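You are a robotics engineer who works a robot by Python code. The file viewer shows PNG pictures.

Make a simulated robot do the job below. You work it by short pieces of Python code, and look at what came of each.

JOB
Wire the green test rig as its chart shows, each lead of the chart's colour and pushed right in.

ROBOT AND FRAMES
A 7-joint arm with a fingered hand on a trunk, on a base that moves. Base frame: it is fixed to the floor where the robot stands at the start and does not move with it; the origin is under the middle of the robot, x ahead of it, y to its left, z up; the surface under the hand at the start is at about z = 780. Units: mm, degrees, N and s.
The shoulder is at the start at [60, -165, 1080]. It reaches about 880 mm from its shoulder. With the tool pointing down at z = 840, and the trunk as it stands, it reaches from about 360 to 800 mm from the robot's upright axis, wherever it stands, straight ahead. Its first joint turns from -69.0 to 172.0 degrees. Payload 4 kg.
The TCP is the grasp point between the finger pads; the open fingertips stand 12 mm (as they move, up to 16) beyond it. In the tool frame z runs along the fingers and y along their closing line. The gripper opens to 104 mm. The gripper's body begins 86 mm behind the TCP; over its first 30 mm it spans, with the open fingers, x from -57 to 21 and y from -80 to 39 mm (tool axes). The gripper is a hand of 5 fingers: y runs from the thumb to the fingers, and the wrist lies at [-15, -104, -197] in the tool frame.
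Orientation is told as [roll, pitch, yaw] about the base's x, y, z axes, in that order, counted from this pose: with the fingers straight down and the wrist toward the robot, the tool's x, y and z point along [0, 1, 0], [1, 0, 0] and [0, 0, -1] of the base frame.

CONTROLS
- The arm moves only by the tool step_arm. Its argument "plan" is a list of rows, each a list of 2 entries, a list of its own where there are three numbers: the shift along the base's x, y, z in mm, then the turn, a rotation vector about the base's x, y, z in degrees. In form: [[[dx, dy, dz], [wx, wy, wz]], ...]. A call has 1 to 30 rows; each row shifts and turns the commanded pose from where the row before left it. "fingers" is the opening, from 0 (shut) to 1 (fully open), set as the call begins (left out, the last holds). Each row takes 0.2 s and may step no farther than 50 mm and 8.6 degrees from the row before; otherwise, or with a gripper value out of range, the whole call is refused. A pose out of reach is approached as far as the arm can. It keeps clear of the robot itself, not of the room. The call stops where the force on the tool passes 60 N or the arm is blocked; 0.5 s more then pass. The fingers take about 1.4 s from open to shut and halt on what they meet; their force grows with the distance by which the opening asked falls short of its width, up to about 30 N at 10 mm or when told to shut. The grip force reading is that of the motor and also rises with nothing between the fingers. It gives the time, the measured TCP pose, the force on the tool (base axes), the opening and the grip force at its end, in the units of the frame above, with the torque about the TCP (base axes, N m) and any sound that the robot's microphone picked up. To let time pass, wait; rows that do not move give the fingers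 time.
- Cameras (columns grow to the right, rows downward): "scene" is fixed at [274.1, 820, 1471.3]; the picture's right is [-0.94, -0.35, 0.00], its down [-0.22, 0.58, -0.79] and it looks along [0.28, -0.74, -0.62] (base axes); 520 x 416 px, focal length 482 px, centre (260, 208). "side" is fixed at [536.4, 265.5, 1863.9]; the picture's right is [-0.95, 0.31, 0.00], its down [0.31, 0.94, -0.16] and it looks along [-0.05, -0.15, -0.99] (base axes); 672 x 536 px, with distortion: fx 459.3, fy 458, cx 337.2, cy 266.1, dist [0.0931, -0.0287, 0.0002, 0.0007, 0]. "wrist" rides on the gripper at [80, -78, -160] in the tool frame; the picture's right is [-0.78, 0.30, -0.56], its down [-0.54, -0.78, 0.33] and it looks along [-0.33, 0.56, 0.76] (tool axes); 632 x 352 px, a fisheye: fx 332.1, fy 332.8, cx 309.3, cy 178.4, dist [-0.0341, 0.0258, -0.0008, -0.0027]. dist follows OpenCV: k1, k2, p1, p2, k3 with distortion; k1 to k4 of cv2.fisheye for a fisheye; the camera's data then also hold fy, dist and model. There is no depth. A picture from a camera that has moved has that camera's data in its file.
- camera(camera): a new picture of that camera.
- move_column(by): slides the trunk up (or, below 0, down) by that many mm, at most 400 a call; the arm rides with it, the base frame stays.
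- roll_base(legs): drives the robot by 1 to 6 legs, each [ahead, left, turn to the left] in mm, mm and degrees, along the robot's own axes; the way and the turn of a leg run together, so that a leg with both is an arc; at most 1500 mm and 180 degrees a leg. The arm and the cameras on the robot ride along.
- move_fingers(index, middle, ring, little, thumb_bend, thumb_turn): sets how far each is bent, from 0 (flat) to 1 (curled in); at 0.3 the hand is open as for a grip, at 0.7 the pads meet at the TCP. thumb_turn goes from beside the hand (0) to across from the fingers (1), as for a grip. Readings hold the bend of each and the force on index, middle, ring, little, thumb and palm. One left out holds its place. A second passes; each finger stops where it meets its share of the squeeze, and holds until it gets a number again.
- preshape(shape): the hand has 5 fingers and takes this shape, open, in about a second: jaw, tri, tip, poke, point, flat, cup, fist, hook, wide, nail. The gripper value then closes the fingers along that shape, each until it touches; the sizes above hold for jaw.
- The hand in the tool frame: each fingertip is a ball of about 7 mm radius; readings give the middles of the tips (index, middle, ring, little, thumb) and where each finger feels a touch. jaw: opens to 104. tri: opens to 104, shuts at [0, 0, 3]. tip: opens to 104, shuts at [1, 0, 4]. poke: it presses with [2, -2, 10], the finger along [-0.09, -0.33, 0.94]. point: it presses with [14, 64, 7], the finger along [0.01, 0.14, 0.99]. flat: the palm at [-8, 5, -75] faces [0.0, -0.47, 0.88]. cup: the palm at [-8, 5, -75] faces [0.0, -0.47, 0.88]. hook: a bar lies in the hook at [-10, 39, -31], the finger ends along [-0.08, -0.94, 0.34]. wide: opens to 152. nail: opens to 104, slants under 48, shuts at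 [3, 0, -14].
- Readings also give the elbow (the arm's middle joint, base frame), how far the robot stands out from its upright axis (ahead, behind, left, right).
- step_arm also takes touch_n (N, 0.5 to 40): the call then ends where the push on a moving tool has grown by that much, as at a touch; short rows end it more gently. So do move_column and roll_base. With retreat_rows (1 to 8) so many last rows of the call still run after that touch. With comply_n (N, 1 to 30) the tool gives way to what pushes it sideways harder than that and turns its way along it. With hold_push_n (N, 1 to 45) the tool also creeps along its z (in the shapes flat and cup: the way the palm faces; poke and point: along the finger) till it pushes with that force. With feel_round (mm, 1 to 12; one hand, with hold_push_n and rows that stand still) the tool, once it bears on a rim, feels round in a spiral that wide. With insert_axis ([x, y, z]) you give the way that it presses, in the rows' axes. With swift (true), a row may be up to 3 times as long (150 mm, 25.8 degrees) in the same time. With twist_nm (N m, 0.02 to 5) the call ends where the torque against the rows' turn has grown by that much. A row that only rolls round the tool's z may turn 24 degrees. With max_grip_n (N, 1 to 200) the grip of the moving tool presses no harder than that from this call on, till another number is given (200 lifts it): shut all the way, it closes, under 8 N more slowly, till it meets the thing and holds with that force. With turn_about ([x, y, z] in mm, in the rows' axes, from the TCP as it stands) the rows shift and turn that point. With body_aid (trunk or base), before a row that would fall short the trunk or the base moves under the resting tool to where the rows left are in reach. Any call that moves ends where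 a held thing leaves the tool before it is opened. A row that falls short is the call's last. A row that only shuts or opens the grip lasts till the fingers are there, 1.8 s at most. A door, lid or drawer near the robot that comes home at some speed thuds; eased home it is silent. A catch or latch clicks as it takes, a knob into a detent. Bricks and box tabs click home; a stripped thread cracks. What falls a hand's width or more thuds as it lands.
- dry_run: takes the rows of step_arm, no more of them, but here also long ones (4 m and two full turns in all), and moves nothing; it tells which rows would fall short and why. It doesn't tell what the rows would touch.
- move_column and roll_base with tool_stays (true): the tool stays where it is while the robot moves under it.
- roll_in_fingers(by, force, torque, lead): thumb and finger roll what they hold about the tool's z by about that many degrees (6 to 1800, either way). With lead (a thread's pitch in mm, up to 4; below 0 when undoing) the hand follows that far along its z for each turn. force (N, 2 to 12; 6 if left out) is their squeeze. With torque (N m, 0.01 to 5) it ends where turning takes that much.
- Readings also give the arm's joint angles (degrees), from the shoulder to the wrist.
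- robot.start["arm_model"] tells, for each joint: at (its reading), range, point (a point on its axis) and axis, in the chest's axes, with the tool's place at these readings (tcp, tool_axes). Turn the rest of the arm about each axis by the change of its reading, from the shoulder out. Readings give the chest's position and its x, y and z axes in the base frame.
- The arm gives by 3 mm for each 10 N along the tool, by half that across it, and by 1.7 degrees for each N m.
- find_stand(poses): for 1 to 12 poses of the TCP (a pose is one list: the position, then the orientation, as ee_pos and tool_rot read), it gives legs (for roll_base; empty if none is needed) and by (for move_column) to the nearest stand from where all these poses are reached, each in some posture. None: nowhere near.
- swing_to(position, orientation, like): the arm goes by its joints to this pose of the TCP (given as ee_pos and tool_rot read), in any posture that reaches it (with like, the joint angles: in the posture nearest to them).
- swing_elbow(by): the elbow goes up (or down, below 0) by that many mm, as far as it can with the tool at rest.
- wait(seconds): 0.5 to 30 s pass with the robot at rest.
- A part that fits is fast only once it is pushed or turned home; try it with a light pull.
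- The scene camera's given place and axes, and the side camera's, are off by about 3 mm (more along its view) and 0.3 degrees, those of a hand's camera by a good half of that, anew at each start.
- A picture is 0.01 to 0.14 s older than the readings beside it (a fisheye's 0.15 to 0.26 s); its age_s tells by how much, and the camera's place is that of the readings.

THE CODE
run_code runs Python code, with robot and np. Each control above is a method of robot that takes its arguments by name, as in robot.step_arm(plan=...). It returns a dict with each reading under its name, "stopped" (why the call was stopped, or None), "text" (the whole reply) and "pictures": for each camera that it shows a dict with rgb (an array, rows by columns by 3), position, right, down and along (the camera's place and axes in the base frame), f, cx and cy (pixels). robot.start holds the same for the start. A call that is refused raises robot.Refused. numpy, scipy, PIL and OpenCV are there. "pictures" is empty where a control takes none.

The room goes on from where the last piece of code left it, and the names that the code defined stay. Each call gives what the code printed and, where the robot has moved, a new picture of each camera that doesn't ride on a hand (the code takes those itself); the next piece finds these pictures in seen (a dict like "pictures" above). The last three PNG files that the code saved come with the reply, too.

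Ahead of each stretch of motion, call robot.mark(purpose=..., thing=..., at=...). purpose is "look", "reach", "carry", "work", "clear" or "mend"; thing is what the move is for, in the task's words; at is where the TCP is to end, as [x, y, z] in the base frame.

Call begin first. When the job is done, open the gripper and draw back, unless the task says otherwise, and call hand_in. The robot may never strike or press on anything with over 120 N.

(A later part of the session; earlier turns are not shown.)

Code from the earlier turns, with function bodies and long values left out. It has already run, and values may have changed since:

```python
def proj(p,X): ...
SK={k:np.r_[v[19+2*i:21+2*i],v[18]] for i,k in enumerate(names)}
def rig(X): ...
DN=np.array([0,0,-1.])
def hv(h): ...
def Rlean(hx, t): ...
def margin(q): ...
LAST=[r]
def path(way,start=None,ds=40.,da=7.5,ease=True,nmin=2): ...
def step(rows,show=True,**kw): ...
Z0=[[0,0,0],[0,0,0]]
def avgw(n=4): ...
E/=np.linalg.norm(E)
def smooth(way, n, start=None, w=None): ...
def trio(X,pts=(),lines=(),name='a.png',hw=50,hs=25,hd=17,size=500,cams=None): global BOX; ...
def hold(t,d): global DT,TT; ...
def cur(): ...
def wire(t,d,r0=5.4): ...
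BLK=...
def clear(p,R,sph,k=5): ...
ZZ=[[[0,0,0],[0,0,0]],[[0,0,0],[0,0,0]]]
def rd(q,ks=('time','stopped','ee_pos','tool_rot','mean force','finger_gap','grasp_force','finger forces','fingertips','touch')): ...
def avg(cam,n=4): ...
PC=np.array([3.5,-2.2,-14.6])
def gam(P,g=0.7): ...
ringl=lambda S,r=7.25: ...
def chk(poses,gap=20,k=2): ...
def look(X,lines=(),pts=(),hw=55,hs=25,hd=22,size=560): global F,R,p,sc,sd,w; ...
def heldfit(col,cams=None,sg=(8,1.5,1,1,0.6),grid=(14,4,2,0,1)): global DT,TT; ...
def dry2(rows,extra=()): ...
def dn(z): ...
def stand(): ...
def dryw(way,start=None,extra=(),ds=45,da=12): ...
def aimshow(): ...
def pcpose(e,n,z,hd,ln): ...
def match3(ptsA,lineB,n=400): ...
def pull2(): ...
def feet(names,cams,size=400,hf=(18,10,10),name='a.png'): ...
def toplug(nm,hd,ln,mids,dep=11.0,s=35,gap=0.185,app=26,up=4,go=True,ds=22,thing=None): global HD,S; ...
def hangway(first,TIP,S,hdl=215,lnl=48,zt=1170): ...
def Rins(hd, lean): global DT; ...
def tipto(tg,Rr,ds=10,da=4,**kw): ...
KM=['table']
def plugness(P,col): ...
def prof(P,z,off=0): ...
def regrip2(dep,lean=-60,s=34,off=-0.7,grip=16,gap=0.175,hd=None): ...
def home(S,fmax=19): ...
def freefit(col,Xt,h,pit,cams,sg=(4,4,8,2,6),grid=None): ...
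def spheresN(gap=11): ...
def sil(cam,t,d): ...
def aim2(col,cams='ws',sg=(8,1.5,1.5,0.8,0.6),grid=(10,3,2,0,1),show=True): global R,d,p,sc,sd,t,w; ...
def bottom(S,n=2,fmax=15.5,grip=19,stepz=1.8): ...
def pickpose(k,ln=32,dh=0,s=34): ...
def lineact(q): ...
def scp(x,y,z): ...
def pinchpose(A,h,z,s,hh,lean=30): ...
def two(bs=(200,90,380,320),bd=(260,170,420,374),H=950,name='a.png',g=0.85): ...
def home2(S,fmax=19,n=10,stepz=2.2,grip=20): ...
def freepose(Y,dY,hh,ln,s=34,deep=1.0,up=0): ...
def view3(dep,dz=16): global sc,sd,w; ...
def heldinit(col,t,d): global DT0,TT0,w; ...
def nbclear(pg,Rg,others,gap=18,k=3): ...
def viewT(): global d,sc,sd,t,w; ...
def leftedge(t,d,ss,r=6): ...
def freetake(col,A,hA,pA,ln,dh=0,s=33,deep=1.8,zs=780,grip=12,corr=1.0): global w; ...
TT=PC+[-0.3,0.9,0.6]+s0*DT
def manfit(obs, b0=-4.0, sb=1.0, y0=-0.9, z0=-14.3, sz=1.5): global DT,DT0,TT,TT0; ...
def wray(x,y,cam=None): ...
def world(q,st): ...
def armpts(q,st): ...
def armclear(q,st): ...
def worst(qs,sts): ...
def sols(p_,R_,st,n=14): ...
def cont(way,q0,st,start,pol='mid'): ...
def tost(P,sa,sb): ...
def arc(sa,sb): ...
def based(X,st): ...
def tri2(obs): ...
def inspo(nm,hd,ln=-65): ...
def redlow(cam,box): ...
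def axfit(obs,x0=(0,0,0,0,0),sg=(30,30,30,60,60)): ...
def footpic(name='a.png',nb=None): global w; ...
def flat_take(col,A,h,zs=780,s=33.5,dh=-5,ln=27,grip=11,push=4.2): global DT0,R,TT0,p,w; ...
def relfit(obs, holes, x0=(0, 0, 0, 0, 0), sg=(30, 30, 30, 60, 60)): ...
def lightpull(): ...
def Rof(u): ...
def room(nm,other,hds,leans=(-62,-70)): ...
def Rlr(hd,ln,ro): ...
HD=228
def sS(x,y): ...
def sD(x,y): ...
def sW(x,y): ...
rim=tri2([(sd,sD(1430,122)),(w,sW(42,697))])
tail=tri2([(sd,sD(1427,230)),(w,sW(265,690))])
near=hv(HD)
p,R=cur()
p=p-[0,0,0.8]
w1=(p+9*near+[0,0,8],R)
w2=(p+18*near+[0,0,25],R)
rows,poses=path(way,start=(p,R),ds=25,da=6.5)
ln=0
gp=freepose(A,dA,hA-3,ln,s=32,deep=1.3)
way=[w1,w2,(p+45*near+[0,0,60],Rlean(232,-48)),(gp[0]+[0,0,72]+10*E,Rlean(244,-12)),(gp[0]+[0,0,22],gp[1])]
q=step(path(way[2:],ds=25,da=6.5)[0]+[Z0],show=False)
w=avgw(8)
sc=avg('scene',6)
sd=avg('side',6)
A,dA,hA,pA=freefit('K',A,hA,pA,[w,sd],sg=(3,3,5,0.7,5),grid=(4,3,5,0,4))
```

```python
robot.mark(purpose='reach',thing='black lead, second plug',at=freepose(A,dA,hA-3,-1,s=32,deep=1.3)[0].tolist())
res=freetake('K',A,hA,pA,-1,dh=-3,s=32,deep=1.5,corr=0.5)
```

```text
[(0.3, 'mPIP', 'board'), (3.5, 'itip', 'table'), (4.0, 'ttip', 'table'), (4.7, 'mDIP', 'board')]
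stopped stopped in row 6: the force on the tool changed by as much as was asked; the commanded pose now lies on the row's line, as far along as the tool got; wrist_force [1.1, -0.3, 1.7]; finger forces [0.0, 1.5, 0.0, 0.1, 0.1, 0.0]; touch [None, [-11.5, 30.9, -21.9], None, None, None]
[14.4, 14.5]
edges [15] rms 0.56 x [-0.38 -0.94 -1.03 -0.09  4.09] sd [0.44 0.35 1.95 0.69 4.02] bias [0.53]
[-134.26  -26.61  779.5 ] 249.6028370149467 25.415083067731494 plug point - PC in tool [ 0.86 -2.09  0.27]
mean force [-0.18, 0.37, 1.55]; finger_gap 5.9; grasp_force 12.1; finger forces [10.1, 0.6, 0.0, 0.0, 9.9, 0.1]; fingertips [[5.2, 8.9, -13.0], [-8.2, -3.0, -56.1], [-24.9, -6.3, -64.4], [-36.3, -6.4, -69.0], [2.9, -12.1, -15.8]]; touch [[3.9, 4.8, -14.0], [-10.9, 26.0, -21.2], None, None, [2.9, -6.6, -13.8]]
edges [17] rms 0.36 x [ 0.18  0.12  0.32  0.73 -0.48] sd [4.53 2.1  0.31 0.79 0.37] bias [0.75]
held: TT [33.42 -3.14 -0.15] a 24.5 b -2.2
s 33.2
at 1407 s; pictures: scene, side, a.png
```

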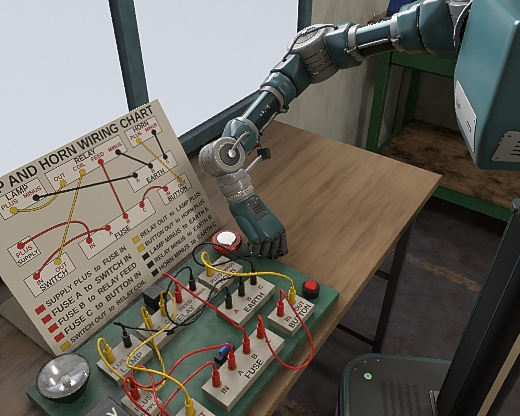

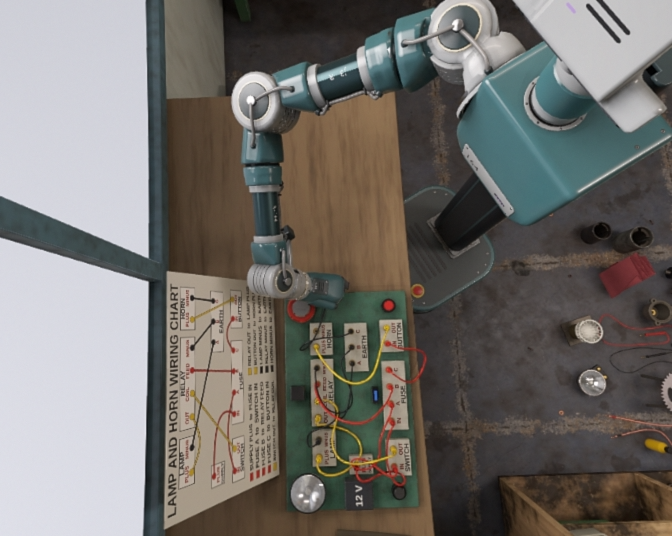

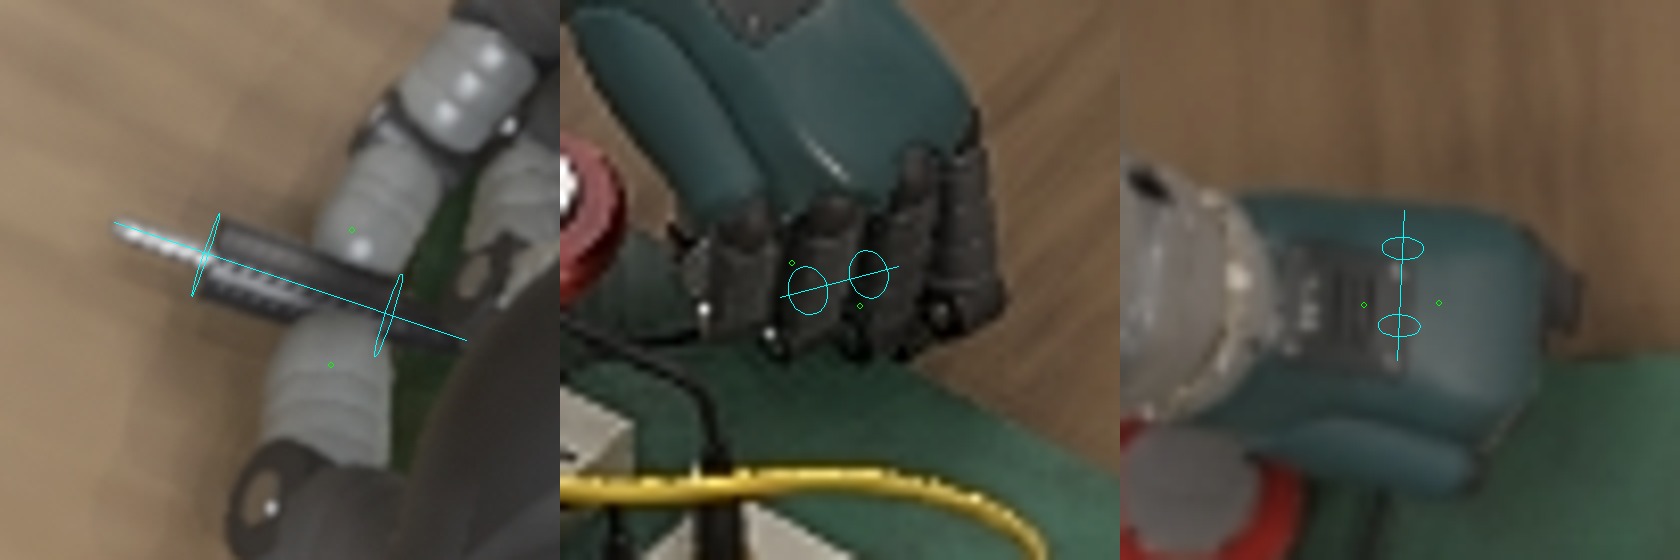

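```python
S=SK['HORN_MINUS'].copy(); HD=255
p,R=cur()
way=[(p+[0,0,25]+2*E,R),pcpose(-92,-30,890,250,-14),pcpose(-55,-40,985,252,-34)]
way2=way+[pcpose(5,-25,990,254,-50),pcpose(8,-5,920,255,-62),pcpose(0,0,866,255,-66)]
chk(path(way2,ds=8,da=2)[1][5:],gap=6,k=2)
for pol in ('mid','near'):
    qs,em=cont(way2,LAST[0]['joint angles'],stand(),(p,R),pol=pol); print(pol,round(em,1),qs[-1].round(0),round(min(margin(x) for x in qs)))
rows=smooth(way,15,w=0.8)
if dryw(way2,extra=dn(25))[0]:
    robot.mark(purpose='carry',thing='black lead to HORN MINUS',at=way[-1][0].tolist())
    q=step(rows+ZZ,show=False); rd(q,('stopped','mean force','finger_gap','grasp_force','touch','joint angles'))
    sc=avg('scene',6); sd=avg('side',6); w=avgw(4)
    two(bs=(170,170,320,320),bd=(270,252,410,392),H=900,g=0.7)
```

```text
least clearance [((13.5, 'tIP', 'horn'), 1), ((13.7, 'tIP', 'horn'), 0), ((14.9, 'tIP', 'horn'), 2)]
mid 0.0 [ 42.  33. -64.  84. -56.  56.  18.] 36
near 0.0 [ 43.  33. -66.  84. -54.  55.  17.] 36
stopped None; mean force [-0.16, -0.2, -0.18]; finger_gap 5.4; grasp_force 12.3; touch [[4.8, 3.9, -13.4], None, None, None, [4.5, -6.6, -14.2]]; joint angles [70.6, 41.0, -79.6, 108.7, -66.6, 60.3, 76.4]
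at 1411 s; pictures: scene, side, a.png
```

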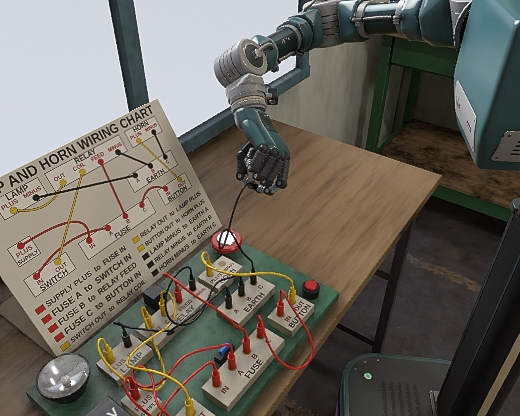

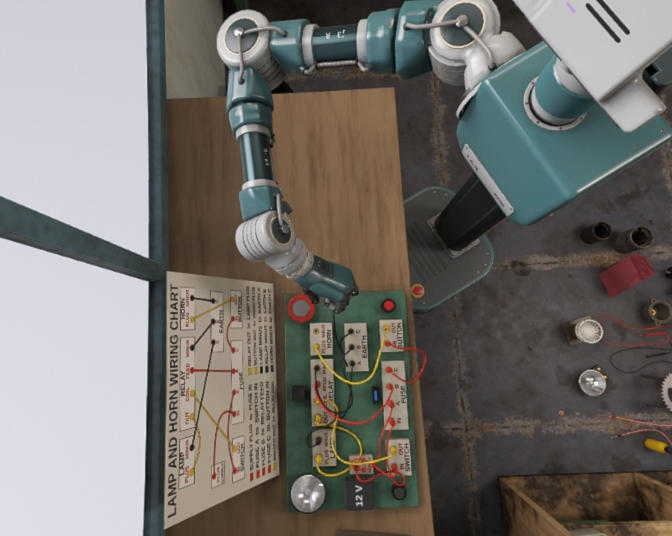

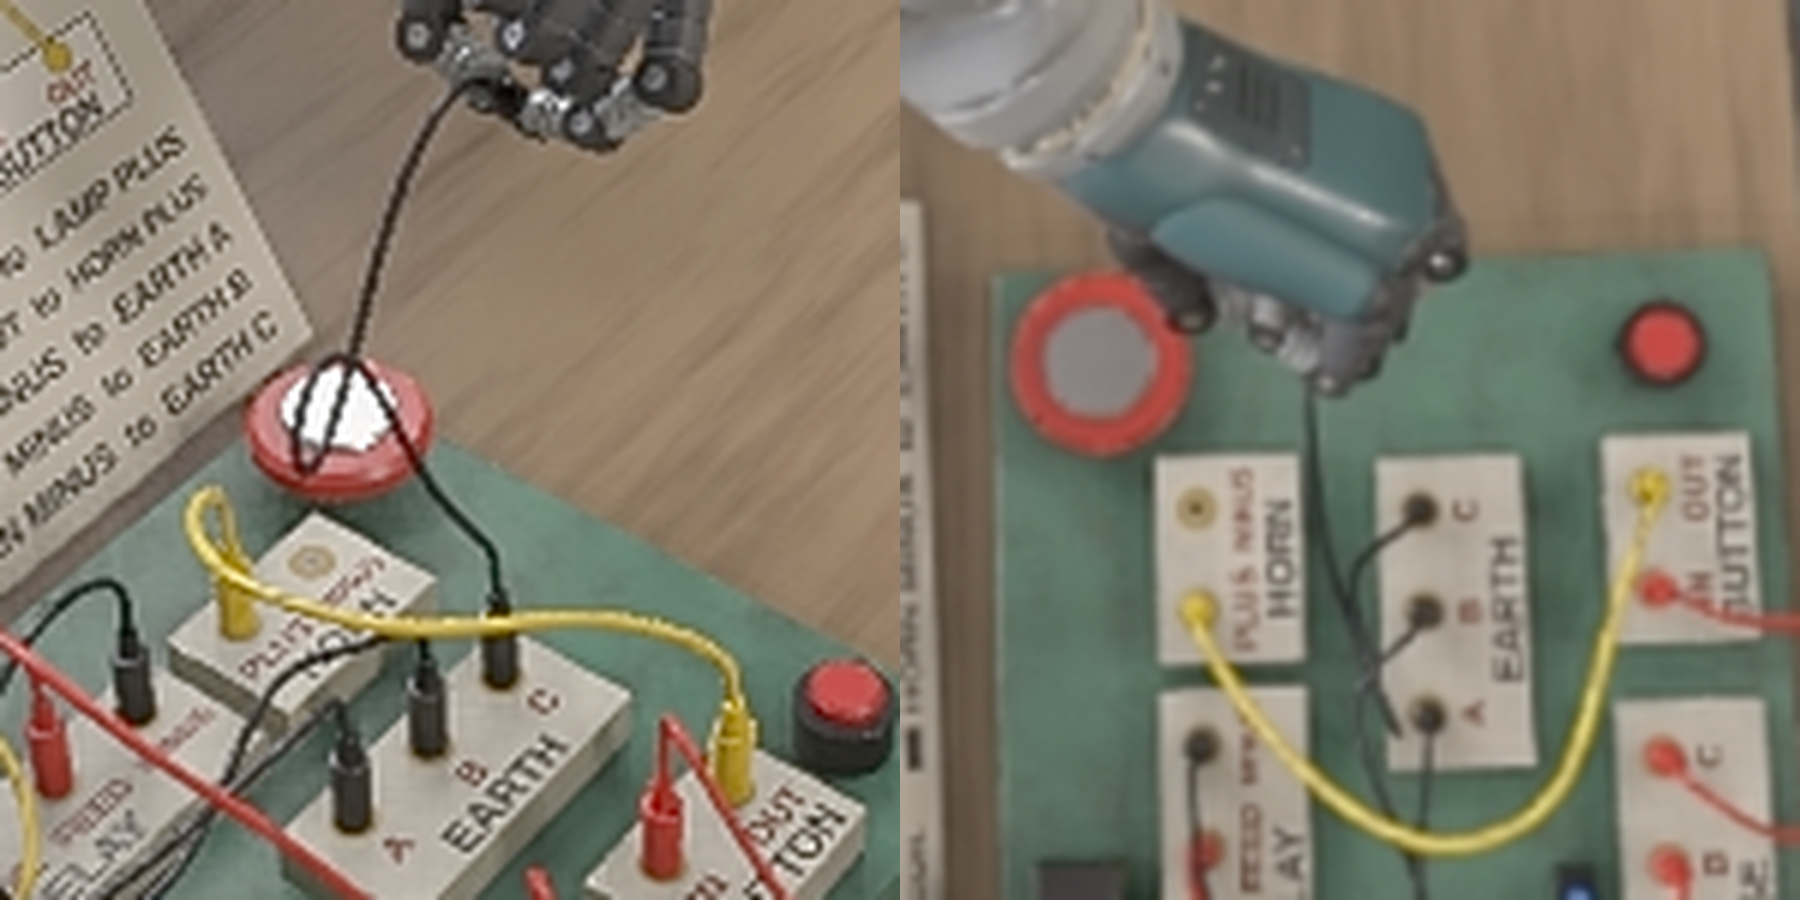

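```python
KM[0]='bright'; w=avgw(8); t,d=heldfit('K',[w,sc]); 
trio(t-22*d,lines=wire(t,d,6),hw=55,hs=25,hd=22,size=600,cams=(gam(w,0.7),gam(sc,0.7),gam(sd,0.7)),name='b.png')
Rr=Rins(HD,-67); pg=S+[0,0,14]-Rr@TT
way=[pcpose(-2,-14,965,254,-52),(pg+[0,0,38]+5*E,Rlean(255,-62)),(pg,Rr)]
chk(path(way+[(pg-[0,0,30],Rr)],ds=8,da=2)[1],gap=6,k=2); print(clear(pg-[0,0,31],Rr,spheresN(6),5))
rows=smooth(way,16,w=0.8); print(dry2(rows,dn(28)))
```

```text
edges [20, 19] rms 0.66 x [-5.3  -3.58  1.64  0.15 -0.26] sd [1.94 0.88 0.17 0.44 0.22] bias [0.6  0.14]
held: TT [35.91 -5.64 -2.39] a 19.2 b -5.7
least clearance [((2.0, 'tP1', 'horn'), 26), ((4.8, 'tP1', 'horn'), 25), ((11.6, 'tP1', 'horn'), 24)]
[(1.1, 'tP1', 'horn'), (6.3, 'tMCP', 'horn'), (8.3, 'tIP', 'horn'), (9.6, 'ttip', 'HORN'), (10.6, 'cam', 'table')]
True
at 1411 s; pictures: scene, side, b.png
```

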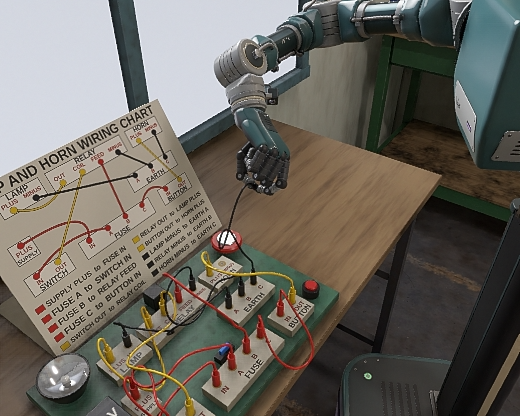

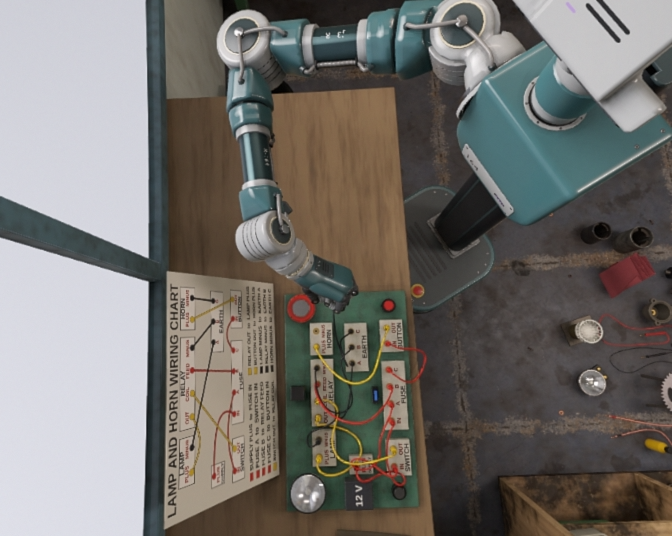

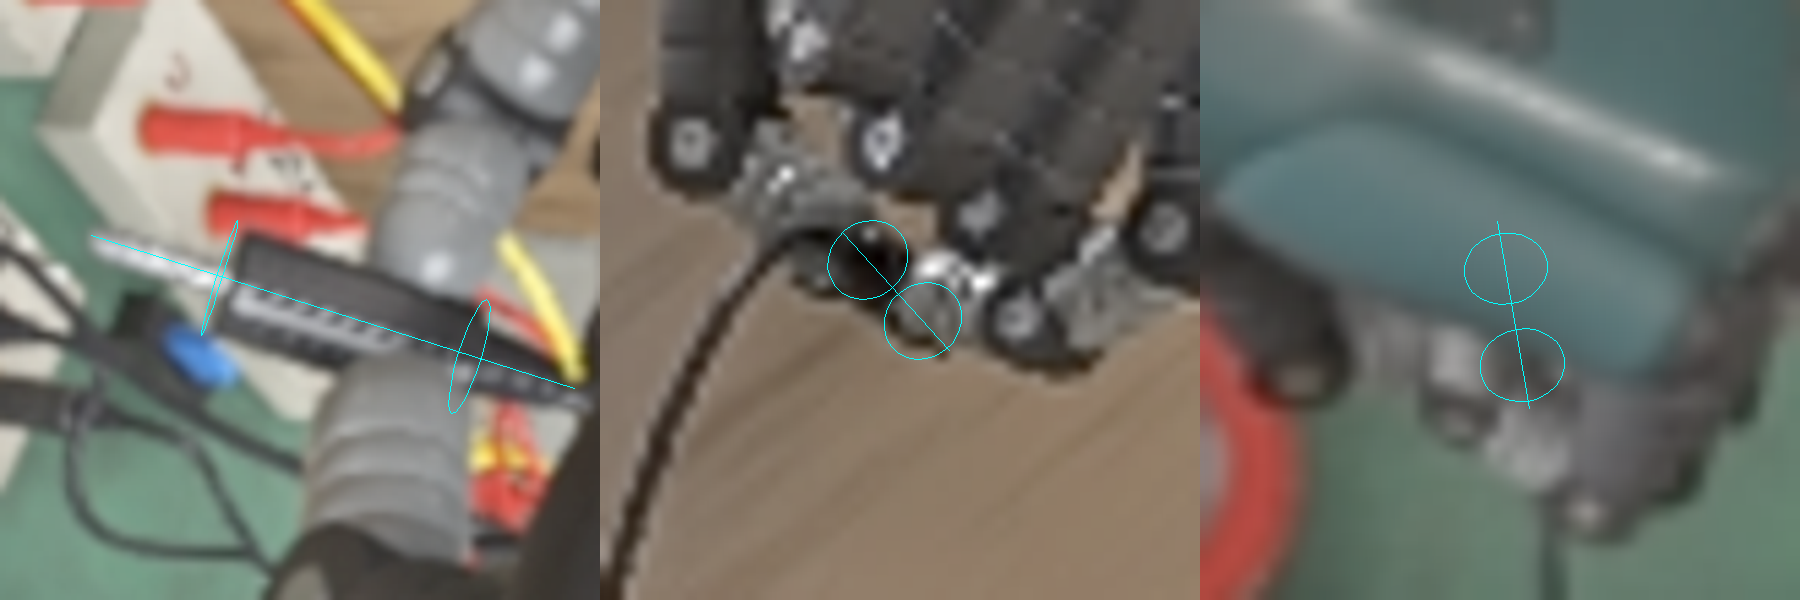

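```python
DT=np.array([np.cos(np.radians(20))*np.cos(np.radians(-3.5)),np.sin(np.radians(-3.5)),np.sin(np.radians(20))*np.cos(np.radians(-3.5))]); TT=PC+np.array([0,0,2.0])+34*DT
Rr=Rins(HD,-66); pg=S+[0,0,14]-Rr@TT; print(clear(pg-[0,0,28],Rr,spheresN(6),3))
way=[pcpose(-2,-14,965,254,-52),(pg+[0,0,38]+5*E,Rlean(255,-62)),(pg,Rr)]
rows=smooth(way,16,w=0.8)
if dry2(rows,dn(28)):
    robot.mark(purpose='carry',thing='black lead to HORN MINUS',at=pg.tolist())
    q=step(rows+ZZ,show=False); rd(q,('stopped','mean force','finger_gap','touch','joint angles'))
    aim2('K','wds',show=False)
    w=avgw(8); sc=avg('scene',14); sd=avg('side',10)
    trio(S+[0,0,20],hw=55,hs=22,hd=16,size=640,cams=(gam(w,0.6),gam(sc,0.6),gam(sd,0.7)),name='b.png')
    trio(S+[0,0,20],lines=[[t,t-53*d],ringl(S)]+wire(t,d,5.4)[1:],pts=[S],hw=55,hs=22,hd=16,size=640,cams=(gam(w,0.6),gam(sc,0.6),gam(sd,0.7)))
```

```text
[(5.6, 'tP1', 'horn'), (9.5, 'tIP', 'horn'), (11.4, 'tMCP', 'horn')]
stopped None; mean force [-0.49, -0.15, -0.23]; finger_gap 5.8; touch [[2.9, 4.0, -13.4], None, None, None, [3.8, -7.3, -13.8]]; joint angles [41.9, 33.1, -65.1, 84.5, -53.1, 53.6, 19.4]
edges [15, 11, 16] rms 0.57 x [-11.3    2.25   1.63   0.56  -0.53] sd [1.9  0.91 0.16 0.42 0.22] bias [ 0.73 -0.4   0.17]
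held: TT [36.9  -2.34 -5.46] a 13.2 b 0.1
ring seen: side 0.3 along -18.3 score 0.03 | tip-S [-3.83 -1.58 12.92] | side as seen -4.4, along by model -1.0 | tilt 11
at 1415 s; pictures: scene, side, b.png, a.png
```

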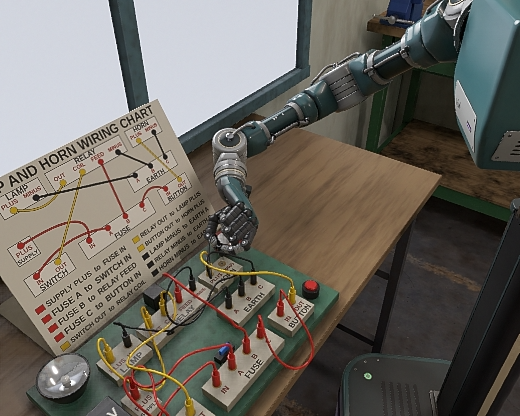

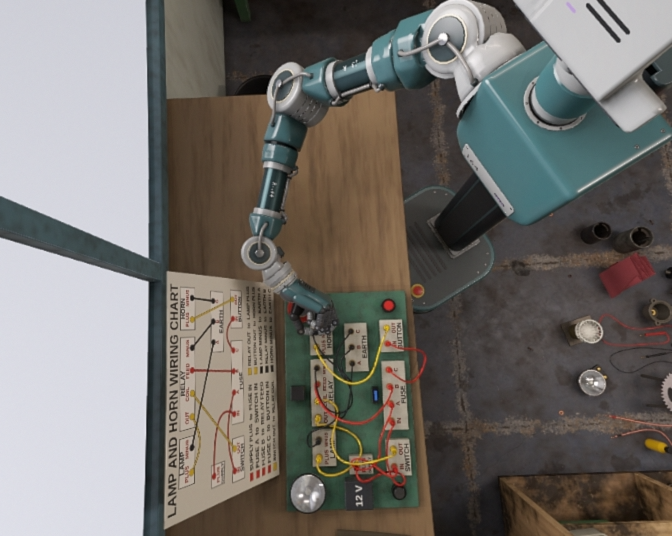

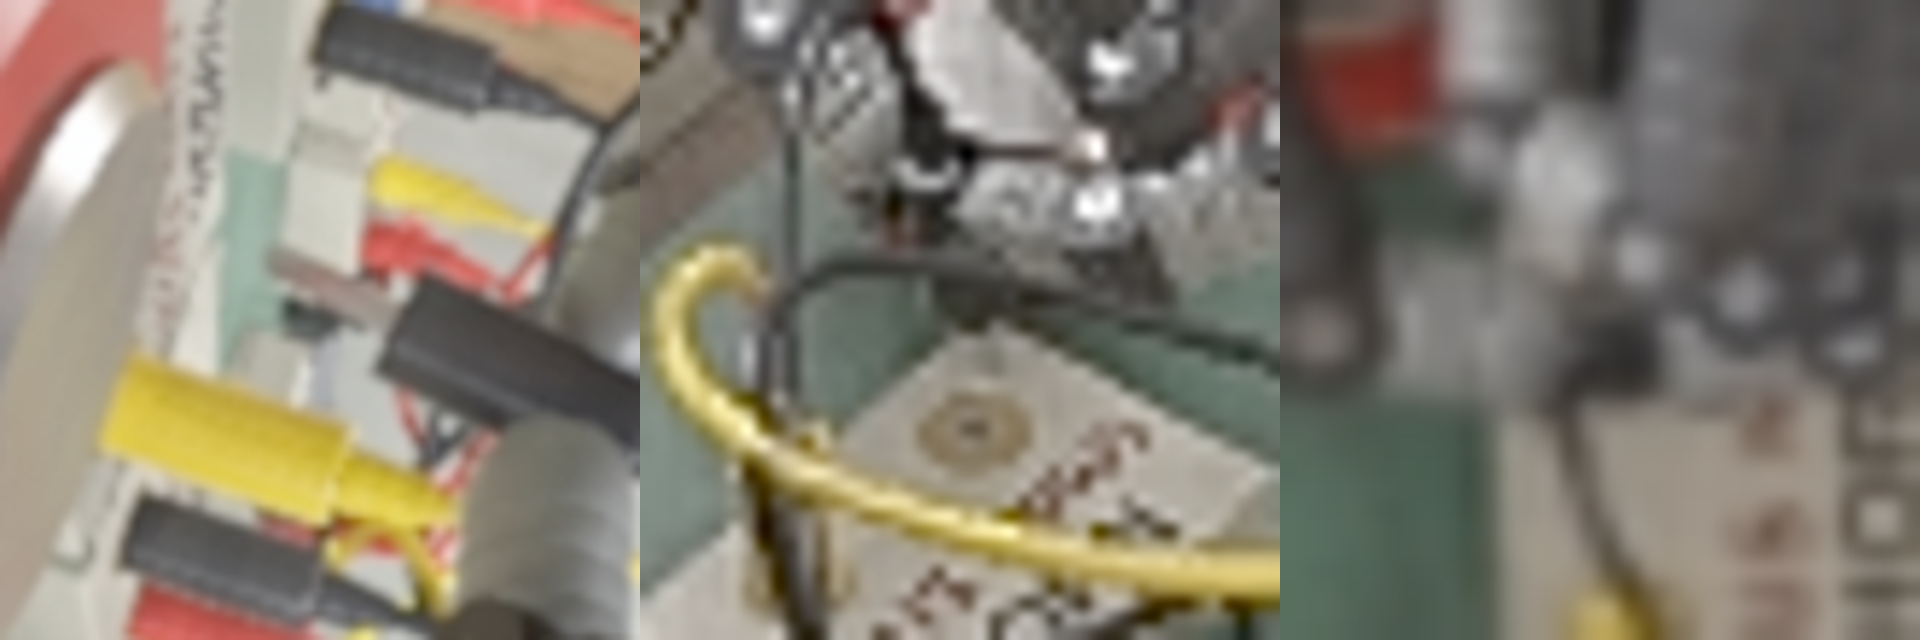

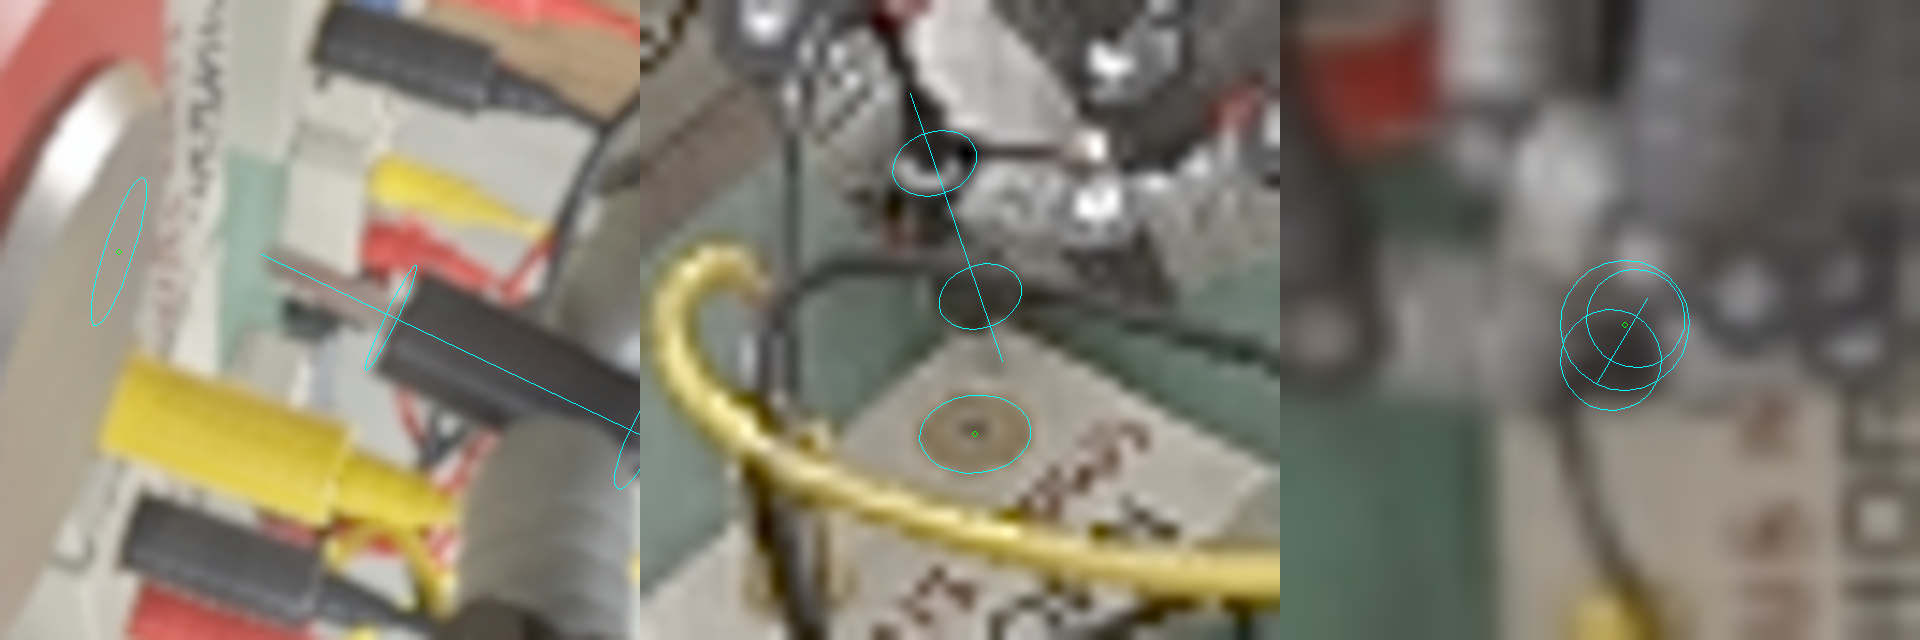

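```python
t_,d_=relfit([(0,266,259,0.4),(14,398,322,0.4),(14,975,294,0.4),(0,992,358,0.8),(40.5,932,160,0.4),(50,912,105,0.6),(46,1610,362,0.7)],{1:(975,429)})
hold(t_,d_); print(TT,np.degrees(np.arctan2(DT[2],DT[0])),np.degrees(np.arcsin(DT[1])),BLK['horn'])
for hd_ in (255,260):
  for ln in (-68,-72,-75):
    Rr=Rins(hd_,ln); pg=S-[0,0,6]-Rr@TT; print(hd_,ln,clear(pg,Rr,spheresN(6),3))
two(bs=(180,205,290,315),bd=(280,282,390,392),H=900,g=0.7)
```

```text
tip-S [-3.88  0.14 13.06] lean of the tail to x,y [6.02 8.11] sd [0.26 1.1  0.17 0.83 1.78] res [-0.8 -0.4  0.8  0.4 -0.   0.1  0.4  0.6 -0.  -0.6  0.5  0.1 -0.   1. ]
tail toward far 9.3 thumb 3.7
pinch in tool [  3.22  -1.86 -12.52] dir [0.97 0.   0.25]
[36.14 -1.78 -4.01] 14.484207619486043 0.12343422021368805 ((-82, 2, 802), (-22, 62, 833))
255 -68 [(15.0, 'tP1', 'horn'), (17.0, 'tIP', 'horn'), (20.0, 'ttip', 'HORN_PLUS')]
255 -72 [(13.2, 'tP1', 'horn'), (14.6, 'cam', 'table'), (14.9, 'tIP', 'horn')]
255 -75 [(5.5, 'cam', 'table'), (11.9, 'tP1', 'horn'), (13.3, 'tIP', 'horn')]
260 -68 [(15.9, 'tP1', 'horn'), (19.1, 'tIP', 'horn'), (19.1, 'ttip', 'HORN_PLUS')]
260 -72 [(13.8, 'tP1', 'horn'), (14.6, 'cam', 'table'), (16.9, 'tIP', 'horn')]
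260 -75 [(5.5, 'cam', 'table'), (12.2, 'tP1', 'horn'), (15.3, 'tIP', 'horn')]
at 1415 s; pictures: a.png
```

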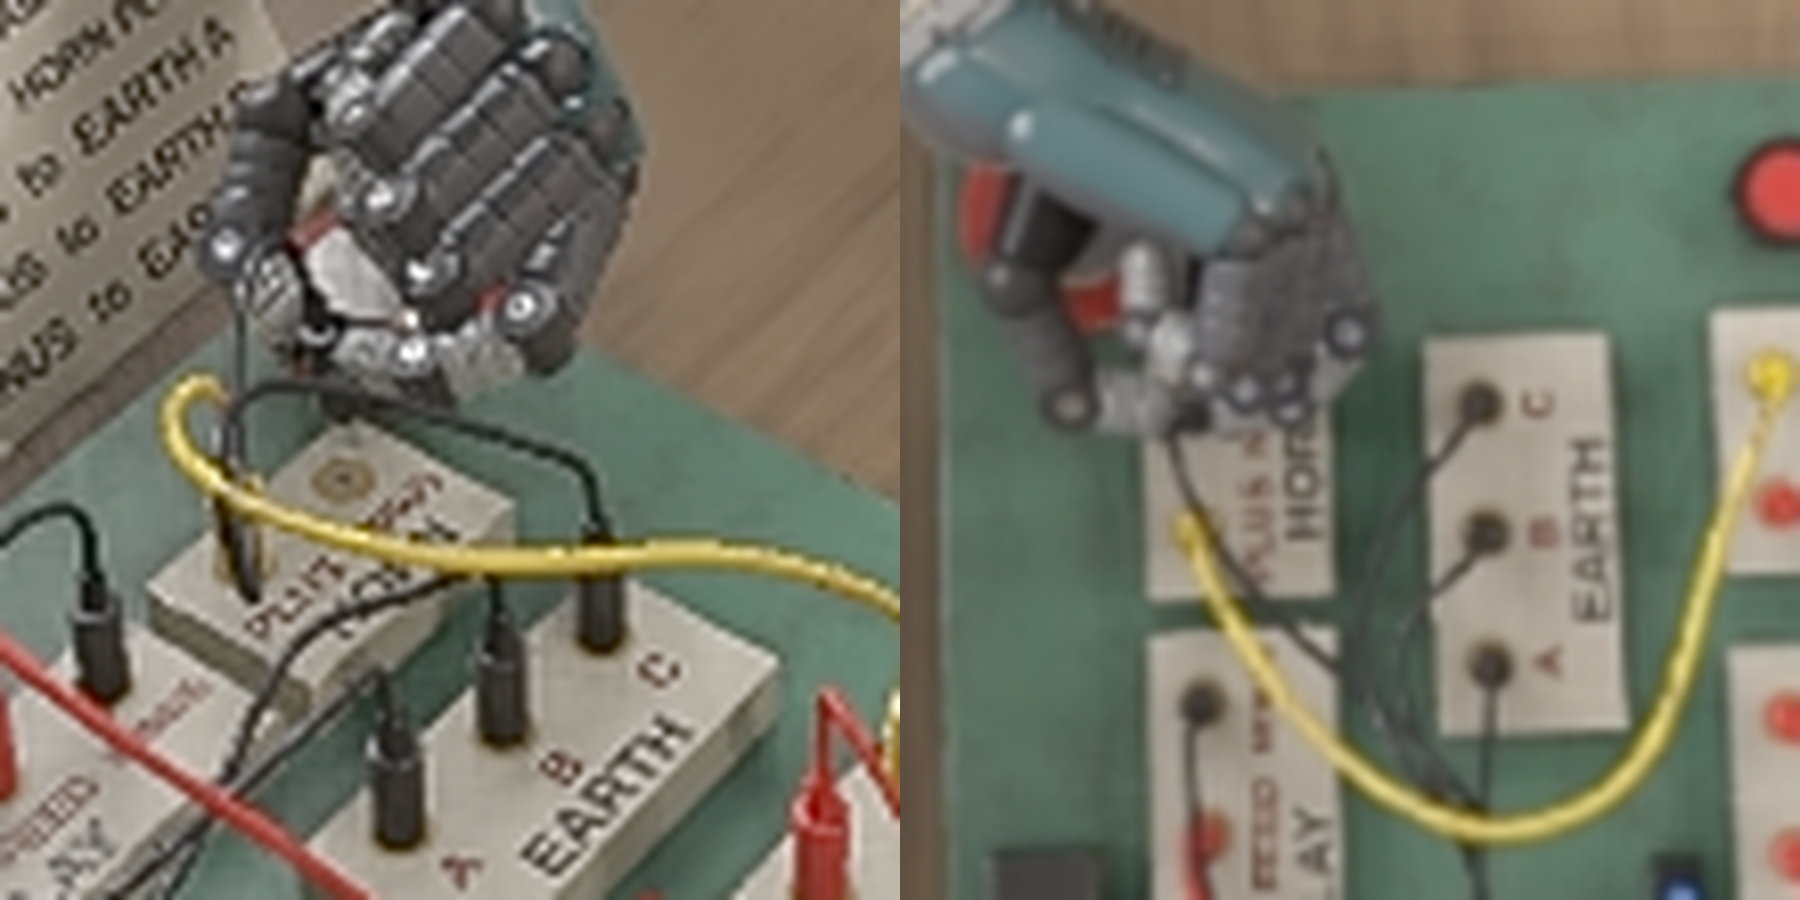

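```python
q=tipto(S+[0,0,4.5],Rins(HD,-70),ds=3.5,da=2); rd(q,('stopped','mean force','finger_gap','touch'))
w=avgw(10); sc=avg('scene',16); sd=avg('side',12); p,R=cur(); t,d=p+R@TT,R@DT
trio(S+[0,0,16],hw=50,hs=18,hd=13,size=640,cams=(gam(w,0.6),gam(sc,0.55),gam(sd,0.65)),name='b.png')
trio(S+[0,0,16],lines=[[t,t-53*d],ringl(S)]+wire(t,d,5.4)[1:]+wire(SK['HORN_PLUS']-[0,0,13.6],DN,5.4),pts=[S],hw=50,hs=18,hd=13,size=640,cams=(gam(w,0.6),gam(sc,0.55),gam(sd,0.65)))
print(t-S)
```

```text
stopped None; mean force [0.28, -0.14, -0.33]; finger_gap 5.8; touch [[4.3, 3.8, -12.8], None, None, None, [3.3, -6.6, -14.2]]
[-0.76 -1.35  7.15]
at 1416 s; pictures: scene, side, b.png, a.png
```

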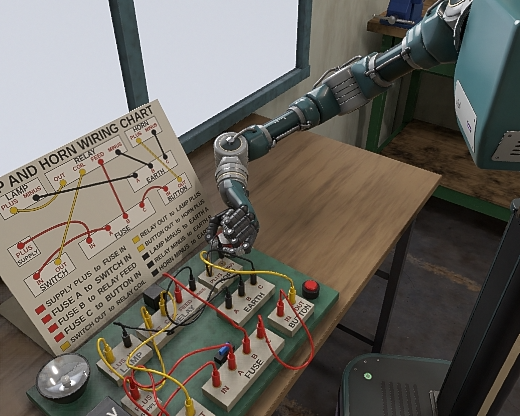

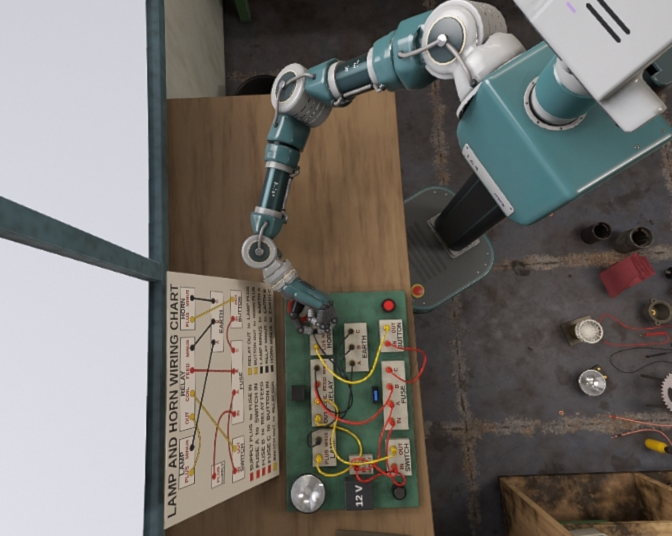

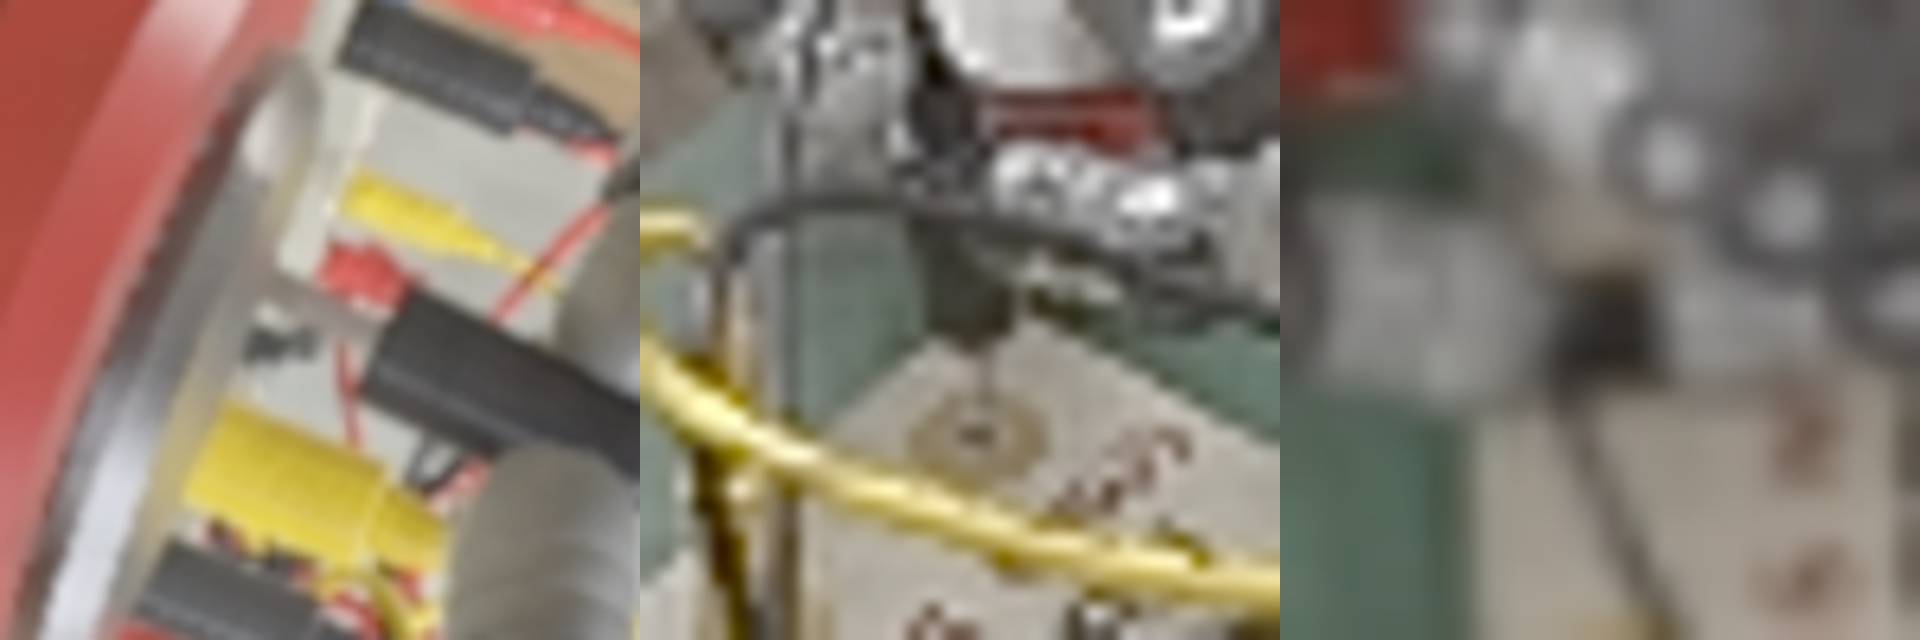

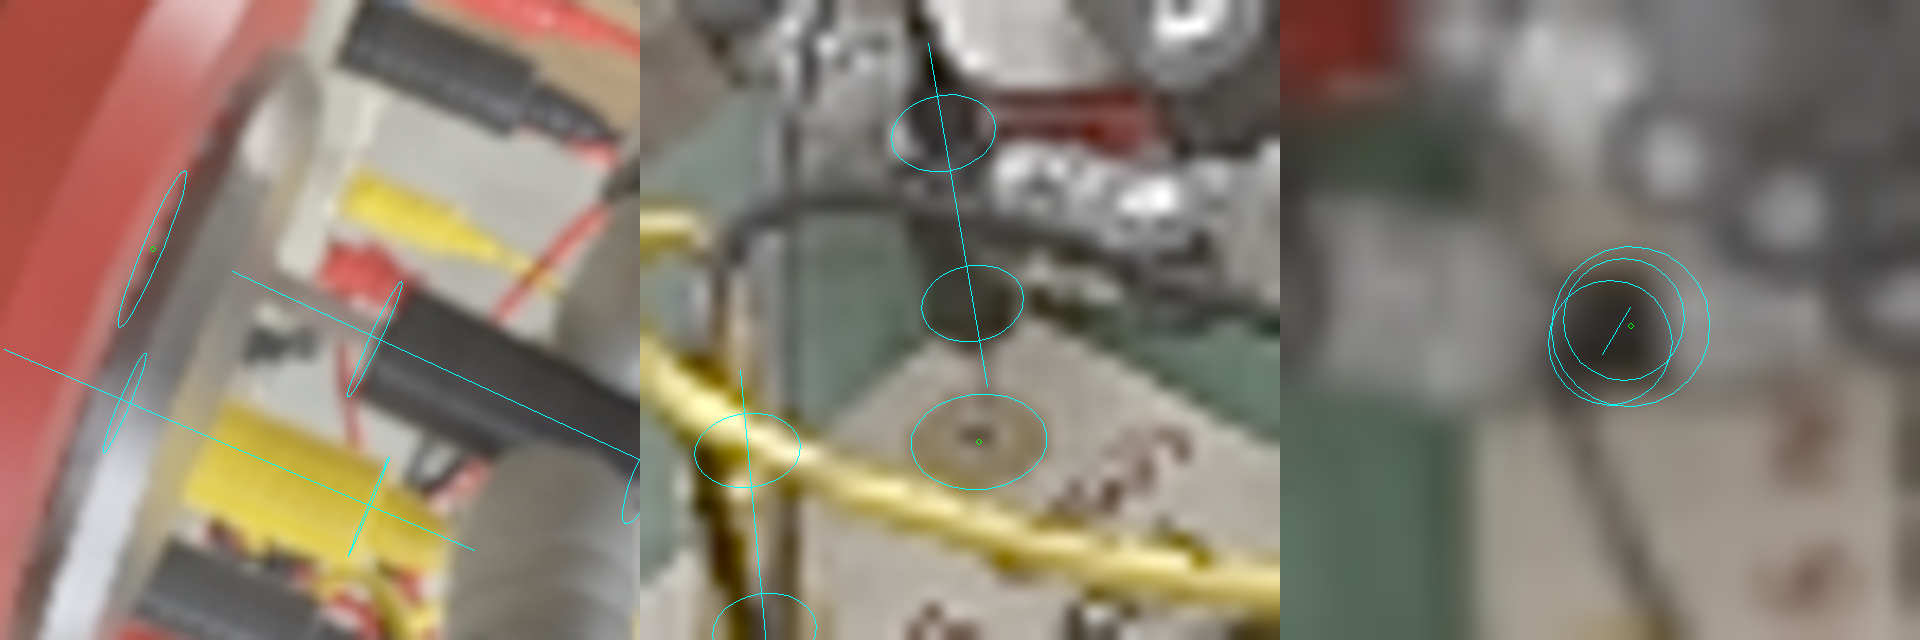

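```python
robot.mark(purpose='work',thing='black plug into HORN MINUS',at=(cur()[0]-[0,0,20]).tolist())
q=step([[[0.5,0.55,-1.5],[0,0,0]]]*2+ZZ,show=False); p,R=cur(); t,d=p+R@TT,R@DT; print(t-S,q['finger_gap'])
w=avgw(8); sc=avg('scene',16); sd=avg('side',12)
trio(S+[0,0,12],hw=45,hs=15,hd=12,size=640,cams=(gam(w,0.6),gam(sc,0.55),gam(sd,0.65)),name='b.png')
trio(S+[0,0,12],lines=[[t,t-53*d],ringl(S)]+wire(t,d,5.4)[1:]+wire(SK['HORN_PLUS']-[0,0,13.6],DN,5.4),pts=[S],hw=45,hs=15,hd=12,size=640,cams=(gam(w,0.6),gam(sc,0.55),gam(sd,0.65)))
```

```text
[0.63 0.26 3.64] 5.8
at 1417 s; pictures: scene, side, b.png, a.png
```

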